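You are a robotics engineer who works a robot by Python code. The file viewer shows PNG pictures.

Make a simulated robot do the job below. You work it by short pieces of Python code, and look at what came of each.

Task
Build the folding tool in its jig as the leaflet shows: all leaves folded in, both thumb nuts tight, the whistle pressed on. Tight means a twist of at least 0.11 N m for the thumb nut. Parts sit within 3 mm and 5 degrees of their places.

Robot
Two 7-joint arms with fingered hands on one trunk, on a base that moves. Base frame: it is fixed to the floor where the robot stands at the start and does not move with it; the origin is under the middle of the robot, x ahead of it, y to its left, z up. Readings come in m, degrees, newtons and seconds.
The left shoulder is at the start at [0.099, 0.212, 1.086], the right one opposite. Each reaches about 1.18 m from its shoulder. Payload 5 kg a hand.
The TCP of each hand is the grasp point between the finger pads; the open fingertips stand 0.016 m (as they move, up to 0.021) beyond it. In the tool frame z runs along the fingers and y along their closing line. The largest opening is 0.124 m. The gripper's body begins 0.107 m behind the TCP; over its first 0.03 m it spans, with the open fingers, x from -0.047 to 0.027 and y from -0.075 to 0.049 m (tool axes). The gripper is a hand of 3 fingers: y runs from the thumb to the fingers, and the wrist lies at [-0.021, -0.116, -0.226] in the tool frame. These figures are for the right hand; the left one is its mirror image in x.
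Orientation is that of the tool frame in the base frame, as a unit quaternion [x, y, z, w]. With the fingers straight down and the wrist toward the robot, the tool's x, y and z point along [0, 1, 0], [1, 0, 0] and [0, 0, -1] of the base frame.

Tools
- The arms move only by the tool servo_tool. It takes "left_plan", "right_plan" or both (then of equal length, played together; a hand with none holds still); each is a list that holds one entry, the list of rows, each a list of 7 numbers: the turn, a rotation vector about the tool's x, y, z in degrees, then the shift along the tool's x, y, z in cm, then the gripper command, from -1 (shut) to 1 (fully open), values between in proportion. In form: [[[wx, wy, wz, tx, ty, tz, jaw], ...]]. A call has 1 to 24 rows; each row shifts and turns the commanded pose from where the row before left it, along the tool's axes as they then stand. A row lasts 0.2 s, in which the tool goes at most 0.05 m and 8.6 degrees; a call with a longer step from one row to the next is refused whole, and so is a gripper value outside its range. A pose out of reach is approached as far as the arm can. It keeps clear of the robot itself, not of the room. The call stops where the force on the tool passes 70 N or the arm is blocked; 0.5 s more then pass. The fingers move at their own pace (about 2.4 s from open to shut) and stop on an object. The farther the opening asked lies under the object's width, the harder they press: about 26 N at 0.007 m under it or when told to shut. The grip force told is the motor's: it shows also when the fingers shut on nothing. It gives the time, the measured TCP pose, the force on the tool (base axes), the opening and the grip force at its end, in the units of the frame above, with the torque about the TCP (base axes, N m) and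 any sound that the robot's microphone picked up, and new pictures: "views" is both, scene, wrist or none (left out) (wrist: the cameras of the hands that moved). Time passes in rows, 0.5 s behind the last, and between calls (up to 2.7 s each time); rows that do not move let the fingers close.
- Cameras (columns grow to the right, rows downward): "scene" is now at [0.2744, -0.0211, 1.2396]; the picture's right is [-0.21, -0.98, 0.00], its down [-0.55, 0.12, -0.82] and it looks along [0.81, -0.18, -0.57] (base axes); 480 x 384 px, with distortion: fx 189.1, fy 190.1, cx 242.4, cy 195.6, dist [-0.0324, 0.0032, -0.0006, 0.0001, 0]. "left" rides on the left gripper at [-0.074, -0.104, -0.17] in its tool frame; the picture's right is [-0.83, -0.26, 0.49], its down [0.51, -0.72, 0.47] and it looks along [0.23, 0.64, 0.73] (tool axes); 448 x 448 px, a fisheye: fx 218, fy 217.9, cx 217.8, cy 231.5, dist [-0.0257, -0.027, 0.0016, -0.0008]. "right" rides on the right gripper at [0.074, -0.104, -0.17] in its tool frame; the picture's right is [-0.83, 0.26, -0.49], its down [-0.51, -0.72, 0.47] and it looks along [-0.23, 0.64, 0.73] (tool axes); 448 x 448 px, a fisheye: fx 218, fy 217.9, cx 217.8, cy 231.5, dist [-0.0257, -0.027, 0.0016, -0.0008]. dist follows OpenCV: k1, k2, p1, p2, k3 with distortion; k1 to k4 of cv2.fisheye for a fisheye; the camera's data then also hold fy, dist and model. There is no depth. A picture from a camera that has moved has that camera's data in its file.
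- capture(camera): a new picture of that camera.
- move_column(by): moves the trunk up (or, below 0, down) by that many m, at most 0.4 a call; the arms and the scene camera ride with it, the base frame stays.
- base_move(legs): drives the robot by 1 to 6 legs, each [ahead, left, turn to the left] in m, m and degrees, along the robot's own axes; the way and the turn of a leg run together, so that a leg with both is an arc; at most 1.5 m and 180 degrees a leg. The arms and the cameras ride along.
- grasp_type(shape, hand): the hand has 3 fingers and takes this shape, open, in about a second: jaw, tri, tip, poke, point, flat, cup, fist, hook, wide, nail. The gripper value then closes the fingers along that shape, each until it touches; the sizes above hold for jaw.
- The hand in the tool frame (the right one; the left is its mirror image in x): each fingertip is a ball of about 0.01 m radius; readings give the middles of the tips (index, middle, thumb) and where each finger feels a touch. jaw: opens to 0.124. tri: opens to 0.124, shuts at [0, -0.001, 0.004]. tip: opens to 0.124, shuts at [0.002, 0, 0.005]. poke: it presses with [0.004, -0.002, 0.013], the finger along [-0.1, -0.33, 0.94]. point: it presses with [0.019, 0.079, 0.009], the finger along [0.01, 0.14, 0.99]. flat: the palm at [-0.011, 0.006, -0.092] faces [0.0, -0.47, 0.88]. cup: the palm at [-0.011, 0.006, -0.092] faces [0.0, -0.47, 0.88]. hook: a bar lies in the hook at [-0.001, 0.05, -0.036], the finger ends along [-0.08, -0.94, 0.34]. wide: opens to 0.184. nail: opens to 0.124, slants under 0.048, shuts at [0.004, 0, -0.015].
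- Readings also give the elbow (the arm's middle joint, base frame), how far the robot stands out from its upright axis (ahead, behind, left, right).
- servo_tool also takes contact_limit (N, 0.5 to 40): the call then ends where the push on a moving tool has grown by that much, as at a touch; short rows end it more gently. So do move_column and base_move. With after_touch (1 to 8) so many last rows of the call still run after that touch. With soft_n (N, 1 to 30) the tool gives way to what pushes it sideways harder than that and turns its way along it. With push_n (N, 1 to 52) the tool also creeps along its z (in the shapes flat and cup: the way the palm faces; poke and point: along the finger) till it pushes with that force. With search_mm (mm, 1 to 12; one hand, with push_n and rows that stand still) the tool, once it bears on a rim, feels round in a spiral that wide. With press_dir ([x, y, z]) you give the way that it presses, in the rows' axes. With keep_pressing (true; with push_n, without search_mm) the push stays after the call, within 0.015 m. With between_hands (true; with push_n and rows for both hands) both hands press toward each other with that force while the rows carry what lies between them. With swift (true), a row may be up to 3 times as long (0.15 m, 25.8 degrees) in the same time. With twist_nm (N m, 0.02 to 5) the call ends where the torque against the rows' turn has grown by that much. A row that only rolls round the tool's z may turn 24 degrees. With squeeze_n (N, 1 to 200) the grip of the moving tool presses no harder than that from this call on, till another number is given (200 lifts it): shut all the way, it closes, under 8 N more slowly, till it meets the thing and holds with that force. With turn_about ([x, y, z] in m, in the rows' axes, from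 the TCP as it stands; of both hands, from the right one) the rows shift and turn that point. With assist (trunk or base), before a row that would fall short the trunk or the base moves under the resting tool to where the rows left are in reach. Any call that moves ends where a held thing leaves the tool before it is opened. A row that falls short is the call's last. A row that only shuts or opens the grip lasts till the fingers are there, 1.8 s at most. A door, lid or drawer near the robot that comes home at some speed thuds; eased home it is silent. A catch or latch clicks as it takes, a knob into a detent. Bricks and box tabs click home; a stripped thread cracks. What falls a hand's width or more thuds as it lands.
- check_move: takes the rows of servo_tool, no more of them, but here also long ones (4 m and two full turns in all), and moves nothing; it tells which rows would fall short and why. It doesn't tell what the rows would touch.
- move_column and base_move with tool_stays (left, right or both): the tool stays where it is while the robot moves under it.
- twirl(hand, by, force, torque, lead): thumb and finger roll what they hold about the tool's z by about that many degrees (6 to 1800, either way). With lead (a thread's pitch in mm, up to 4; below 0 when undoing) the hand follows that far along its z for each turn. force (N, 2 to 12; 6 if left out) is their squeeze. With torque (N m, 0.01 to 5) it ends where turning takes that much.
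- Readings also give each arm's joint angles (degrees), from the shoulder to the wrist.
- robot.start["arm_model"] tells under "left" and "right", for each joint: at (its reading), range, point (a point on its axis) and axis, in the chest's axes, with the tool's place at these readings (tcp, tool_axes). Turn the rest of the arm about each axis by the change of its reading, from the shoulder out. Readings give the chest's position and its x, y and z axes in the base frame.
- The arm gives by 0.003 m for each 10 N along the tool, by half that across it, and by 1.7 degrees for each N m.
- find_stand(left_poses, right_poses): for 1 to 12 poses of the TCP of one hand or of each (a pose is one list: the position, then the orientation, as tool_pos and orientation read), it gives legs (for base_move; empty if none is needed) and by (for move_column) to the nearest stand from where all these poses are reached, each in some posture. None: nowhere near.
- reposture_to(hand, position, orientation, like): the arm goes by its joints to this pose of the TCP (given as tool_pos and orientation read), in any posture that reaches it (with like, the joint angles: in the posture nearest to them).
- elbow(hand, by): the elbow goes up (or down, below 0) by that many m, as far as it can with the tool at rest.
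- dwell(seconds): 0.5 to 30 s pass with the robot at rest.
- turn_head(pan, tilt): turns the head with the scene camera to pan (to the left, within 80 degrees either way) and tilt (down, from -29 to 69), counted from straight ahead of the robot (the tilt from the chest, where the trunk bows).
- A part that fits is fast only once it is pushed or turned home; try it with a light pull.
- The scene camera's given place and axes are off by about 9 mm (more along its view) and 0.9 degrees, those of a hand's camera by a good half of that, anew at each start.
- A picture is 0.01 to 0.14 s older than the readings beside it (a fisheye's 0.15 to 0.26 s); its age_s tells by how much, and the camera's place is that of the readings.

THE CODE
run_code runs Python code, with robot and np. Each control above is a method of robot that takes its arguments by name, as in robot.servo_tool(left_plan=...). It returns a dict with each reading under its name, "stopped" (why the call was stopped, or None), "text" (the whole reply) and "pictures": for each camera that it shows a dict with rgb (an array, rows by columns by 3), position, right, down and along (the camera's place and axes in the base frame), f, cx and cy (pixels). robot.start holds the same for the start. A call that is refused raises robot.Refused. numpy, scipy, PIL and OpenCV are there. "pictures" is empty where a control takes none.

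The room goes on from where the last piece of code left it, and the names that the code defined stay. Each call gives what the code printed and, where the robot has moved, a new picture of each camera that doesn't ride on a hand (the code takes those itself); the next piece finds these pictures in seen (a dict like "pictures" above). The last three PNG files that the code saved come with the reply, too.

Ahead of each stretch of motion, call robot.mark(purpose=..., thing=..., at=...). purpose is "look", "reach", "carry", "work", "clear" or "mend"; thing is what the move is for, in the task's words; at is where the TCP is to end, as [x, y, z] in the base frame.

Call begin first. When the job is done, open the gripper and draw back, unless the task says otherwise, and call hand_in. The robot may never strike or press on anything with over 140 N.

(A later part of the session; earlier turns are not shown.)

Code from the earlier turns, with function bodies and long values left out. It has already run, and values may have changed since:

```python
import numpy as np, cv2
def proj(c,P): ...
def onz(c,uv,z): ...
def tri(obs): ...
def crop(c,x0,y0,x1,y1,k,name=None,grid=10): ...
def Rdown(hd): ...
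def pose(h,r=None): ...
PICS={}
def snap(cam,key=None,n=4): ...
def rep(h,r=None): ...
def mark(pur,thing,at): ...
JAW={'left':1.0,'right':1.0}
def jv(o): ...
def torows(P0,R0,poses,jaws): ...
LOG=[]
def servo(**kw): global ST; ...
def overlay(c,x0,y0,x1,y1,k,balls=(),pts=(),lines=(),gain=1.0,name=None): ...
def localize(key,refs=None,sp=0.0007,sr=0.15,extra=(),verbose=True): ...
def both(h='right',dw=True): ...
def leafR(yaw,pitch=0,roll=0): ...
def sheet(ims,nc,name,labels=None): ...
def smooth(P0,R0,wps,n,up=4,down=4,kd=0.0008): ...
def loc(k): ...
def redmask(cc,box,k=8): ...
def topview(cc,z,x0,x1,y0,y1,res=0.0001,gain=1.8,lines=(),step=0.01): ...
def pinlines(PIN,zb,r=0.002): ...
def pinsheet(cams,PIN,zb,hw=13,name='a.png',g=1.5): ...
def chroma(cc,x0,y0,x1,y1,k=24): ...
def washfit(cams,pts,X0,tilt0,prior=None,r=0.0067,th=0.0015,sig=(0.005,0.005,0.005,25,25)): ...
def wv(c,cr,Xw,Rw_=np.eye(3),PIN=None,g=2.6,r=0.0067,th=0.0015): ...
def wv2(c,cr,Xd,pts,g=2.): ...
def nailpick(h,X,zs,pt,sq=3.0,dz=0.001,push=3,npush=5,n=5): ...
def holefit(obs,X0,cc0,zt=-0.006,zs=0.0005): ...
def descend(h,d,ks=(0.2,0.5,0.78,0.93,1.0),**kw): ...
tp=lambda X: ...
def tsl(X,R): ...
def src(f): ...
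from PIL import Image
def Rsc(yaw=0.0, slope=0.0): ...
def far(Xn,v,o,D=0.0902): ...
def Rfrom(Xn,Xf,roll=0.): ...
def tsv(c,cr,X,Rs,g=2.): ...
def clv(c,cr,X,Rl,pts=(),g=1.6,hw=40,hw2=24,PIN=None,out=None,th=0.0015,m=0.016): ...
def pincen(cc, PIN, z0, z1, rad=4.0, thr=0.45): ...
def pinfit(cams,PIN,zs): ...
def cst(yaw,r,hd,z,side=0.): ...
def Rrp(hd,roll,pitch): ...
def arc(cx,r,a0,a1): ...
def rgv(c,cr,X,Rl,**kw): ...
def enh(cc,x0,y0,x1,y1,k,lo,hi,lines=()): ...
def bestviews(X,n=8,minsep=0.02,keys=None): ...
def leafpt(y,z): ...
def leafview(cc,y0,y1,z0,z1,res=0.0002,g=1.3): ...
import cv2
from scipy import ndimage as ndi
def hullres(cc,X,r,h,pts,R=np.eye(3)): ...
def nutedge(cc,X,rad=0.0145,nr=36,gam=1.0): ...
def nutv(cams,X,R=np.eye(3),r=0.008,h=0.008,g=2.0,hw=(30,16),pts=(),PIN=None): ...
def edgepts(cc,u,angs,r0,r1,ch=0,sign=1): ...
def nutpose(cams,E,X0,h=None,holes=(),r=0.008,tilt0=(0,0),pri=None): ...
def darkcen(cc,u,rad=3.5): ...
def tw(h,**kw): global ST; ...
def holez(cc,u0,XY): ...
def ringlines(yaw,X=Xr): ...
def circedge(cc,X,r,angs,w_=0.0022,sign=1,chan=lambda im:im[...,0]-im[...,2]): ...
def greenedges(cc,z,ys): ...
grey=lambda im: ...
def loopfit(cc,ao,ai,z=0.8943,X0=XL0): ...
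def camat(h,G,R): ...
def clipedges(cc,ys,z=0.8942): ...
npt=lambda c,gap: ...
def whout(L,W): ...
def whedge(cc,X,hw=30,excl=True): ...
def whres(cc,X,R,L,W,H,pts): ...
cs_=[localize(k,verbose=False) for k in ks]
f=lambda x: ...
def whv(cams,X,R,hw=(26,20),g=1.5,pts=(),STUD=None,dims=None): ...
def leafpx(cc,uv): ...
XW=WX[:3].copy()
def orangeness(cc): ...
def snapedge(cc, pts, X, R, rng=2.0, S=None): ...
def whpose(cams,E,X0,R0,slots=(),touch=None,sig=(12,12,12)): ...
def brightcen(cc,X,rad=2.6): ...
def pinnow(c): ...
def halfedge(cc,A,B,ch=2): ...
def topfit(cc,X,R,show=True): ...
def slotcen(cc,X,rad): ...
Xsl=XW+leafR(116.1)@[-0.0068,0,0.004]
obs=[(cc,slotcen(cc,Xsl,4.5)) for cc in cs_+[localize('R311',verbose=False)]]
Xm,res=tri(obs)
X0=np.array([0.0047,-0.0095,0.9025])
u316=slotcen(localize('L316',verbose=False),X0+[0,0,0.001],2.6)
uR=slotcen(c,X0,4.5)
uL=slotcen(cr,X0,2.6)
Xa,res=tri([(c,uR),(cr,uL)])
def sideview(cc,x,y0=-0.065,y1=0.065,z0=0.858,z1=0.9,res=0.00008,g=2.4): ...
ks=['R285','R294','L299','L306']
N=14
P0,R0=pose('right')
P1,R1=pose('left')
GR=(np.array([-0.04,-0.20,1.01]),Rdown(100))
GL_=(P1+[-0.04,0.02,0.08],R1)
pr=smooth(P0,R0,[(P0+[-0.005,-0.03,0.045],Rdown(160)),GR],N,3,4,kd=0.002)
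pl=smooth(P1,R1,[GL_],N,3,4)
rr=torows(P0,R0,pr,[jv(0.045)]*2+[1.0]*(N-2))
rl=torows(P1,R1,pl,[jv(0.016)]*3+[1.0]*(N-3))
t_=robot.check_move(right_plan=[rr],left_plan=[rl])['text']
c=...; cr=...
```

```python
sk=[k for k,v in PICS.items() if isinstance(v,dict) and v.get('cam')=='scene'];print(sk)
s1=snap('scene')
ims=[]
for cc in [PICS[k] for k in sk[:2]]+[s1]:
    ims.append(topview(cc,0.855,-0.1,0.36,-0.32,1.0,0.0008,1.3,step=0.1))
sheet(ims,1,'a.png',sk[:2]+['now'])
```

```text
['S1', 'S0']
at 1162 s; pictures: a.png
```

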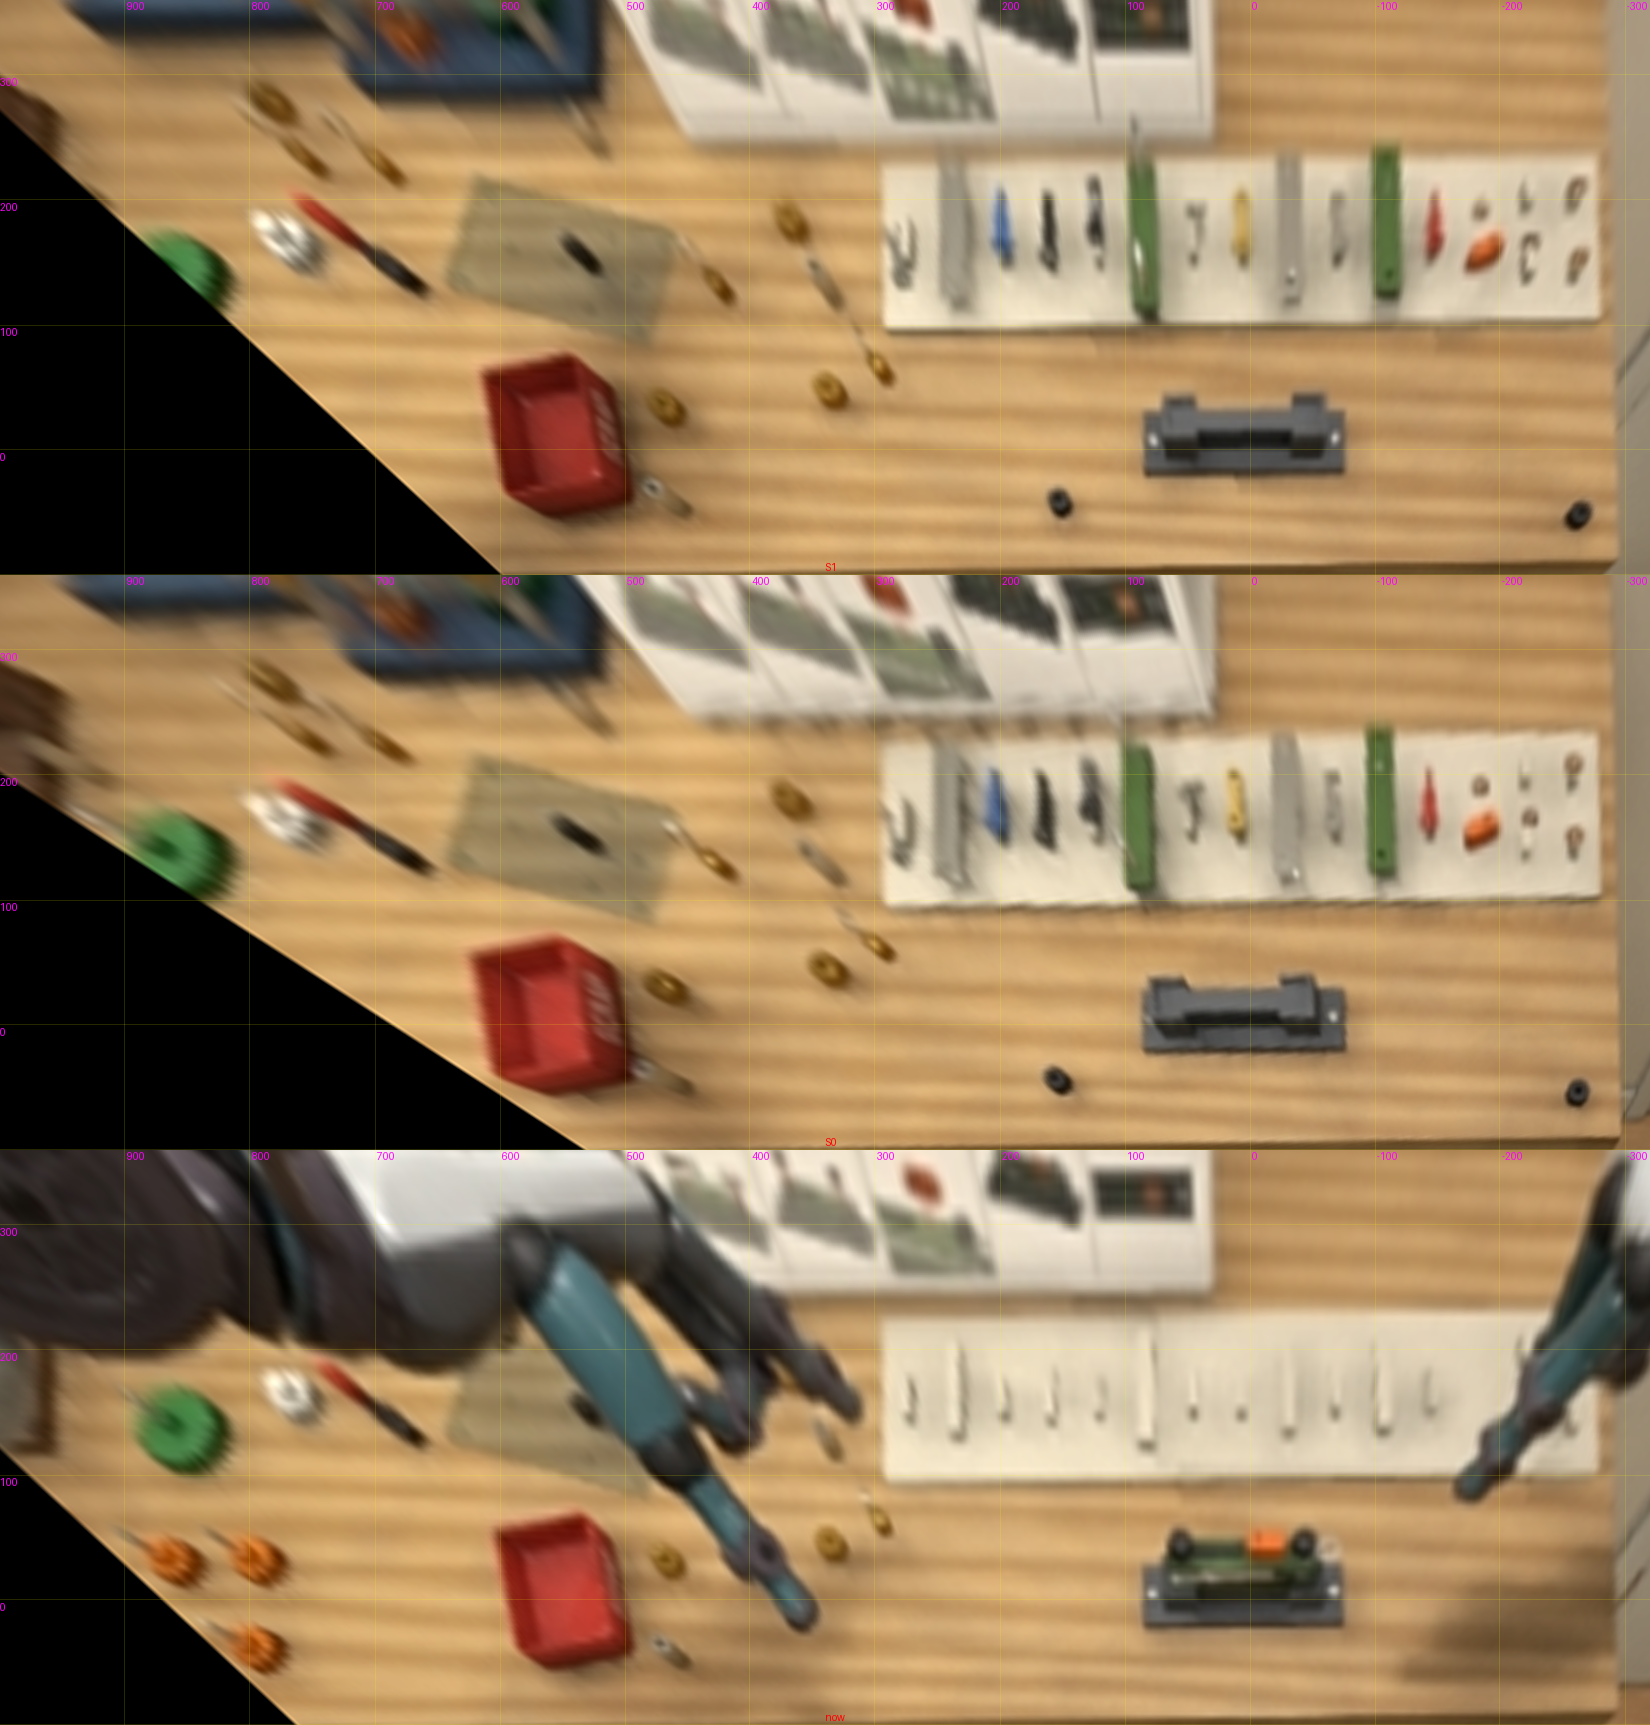

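Request:
hand_in()

```text
Handed in.
```

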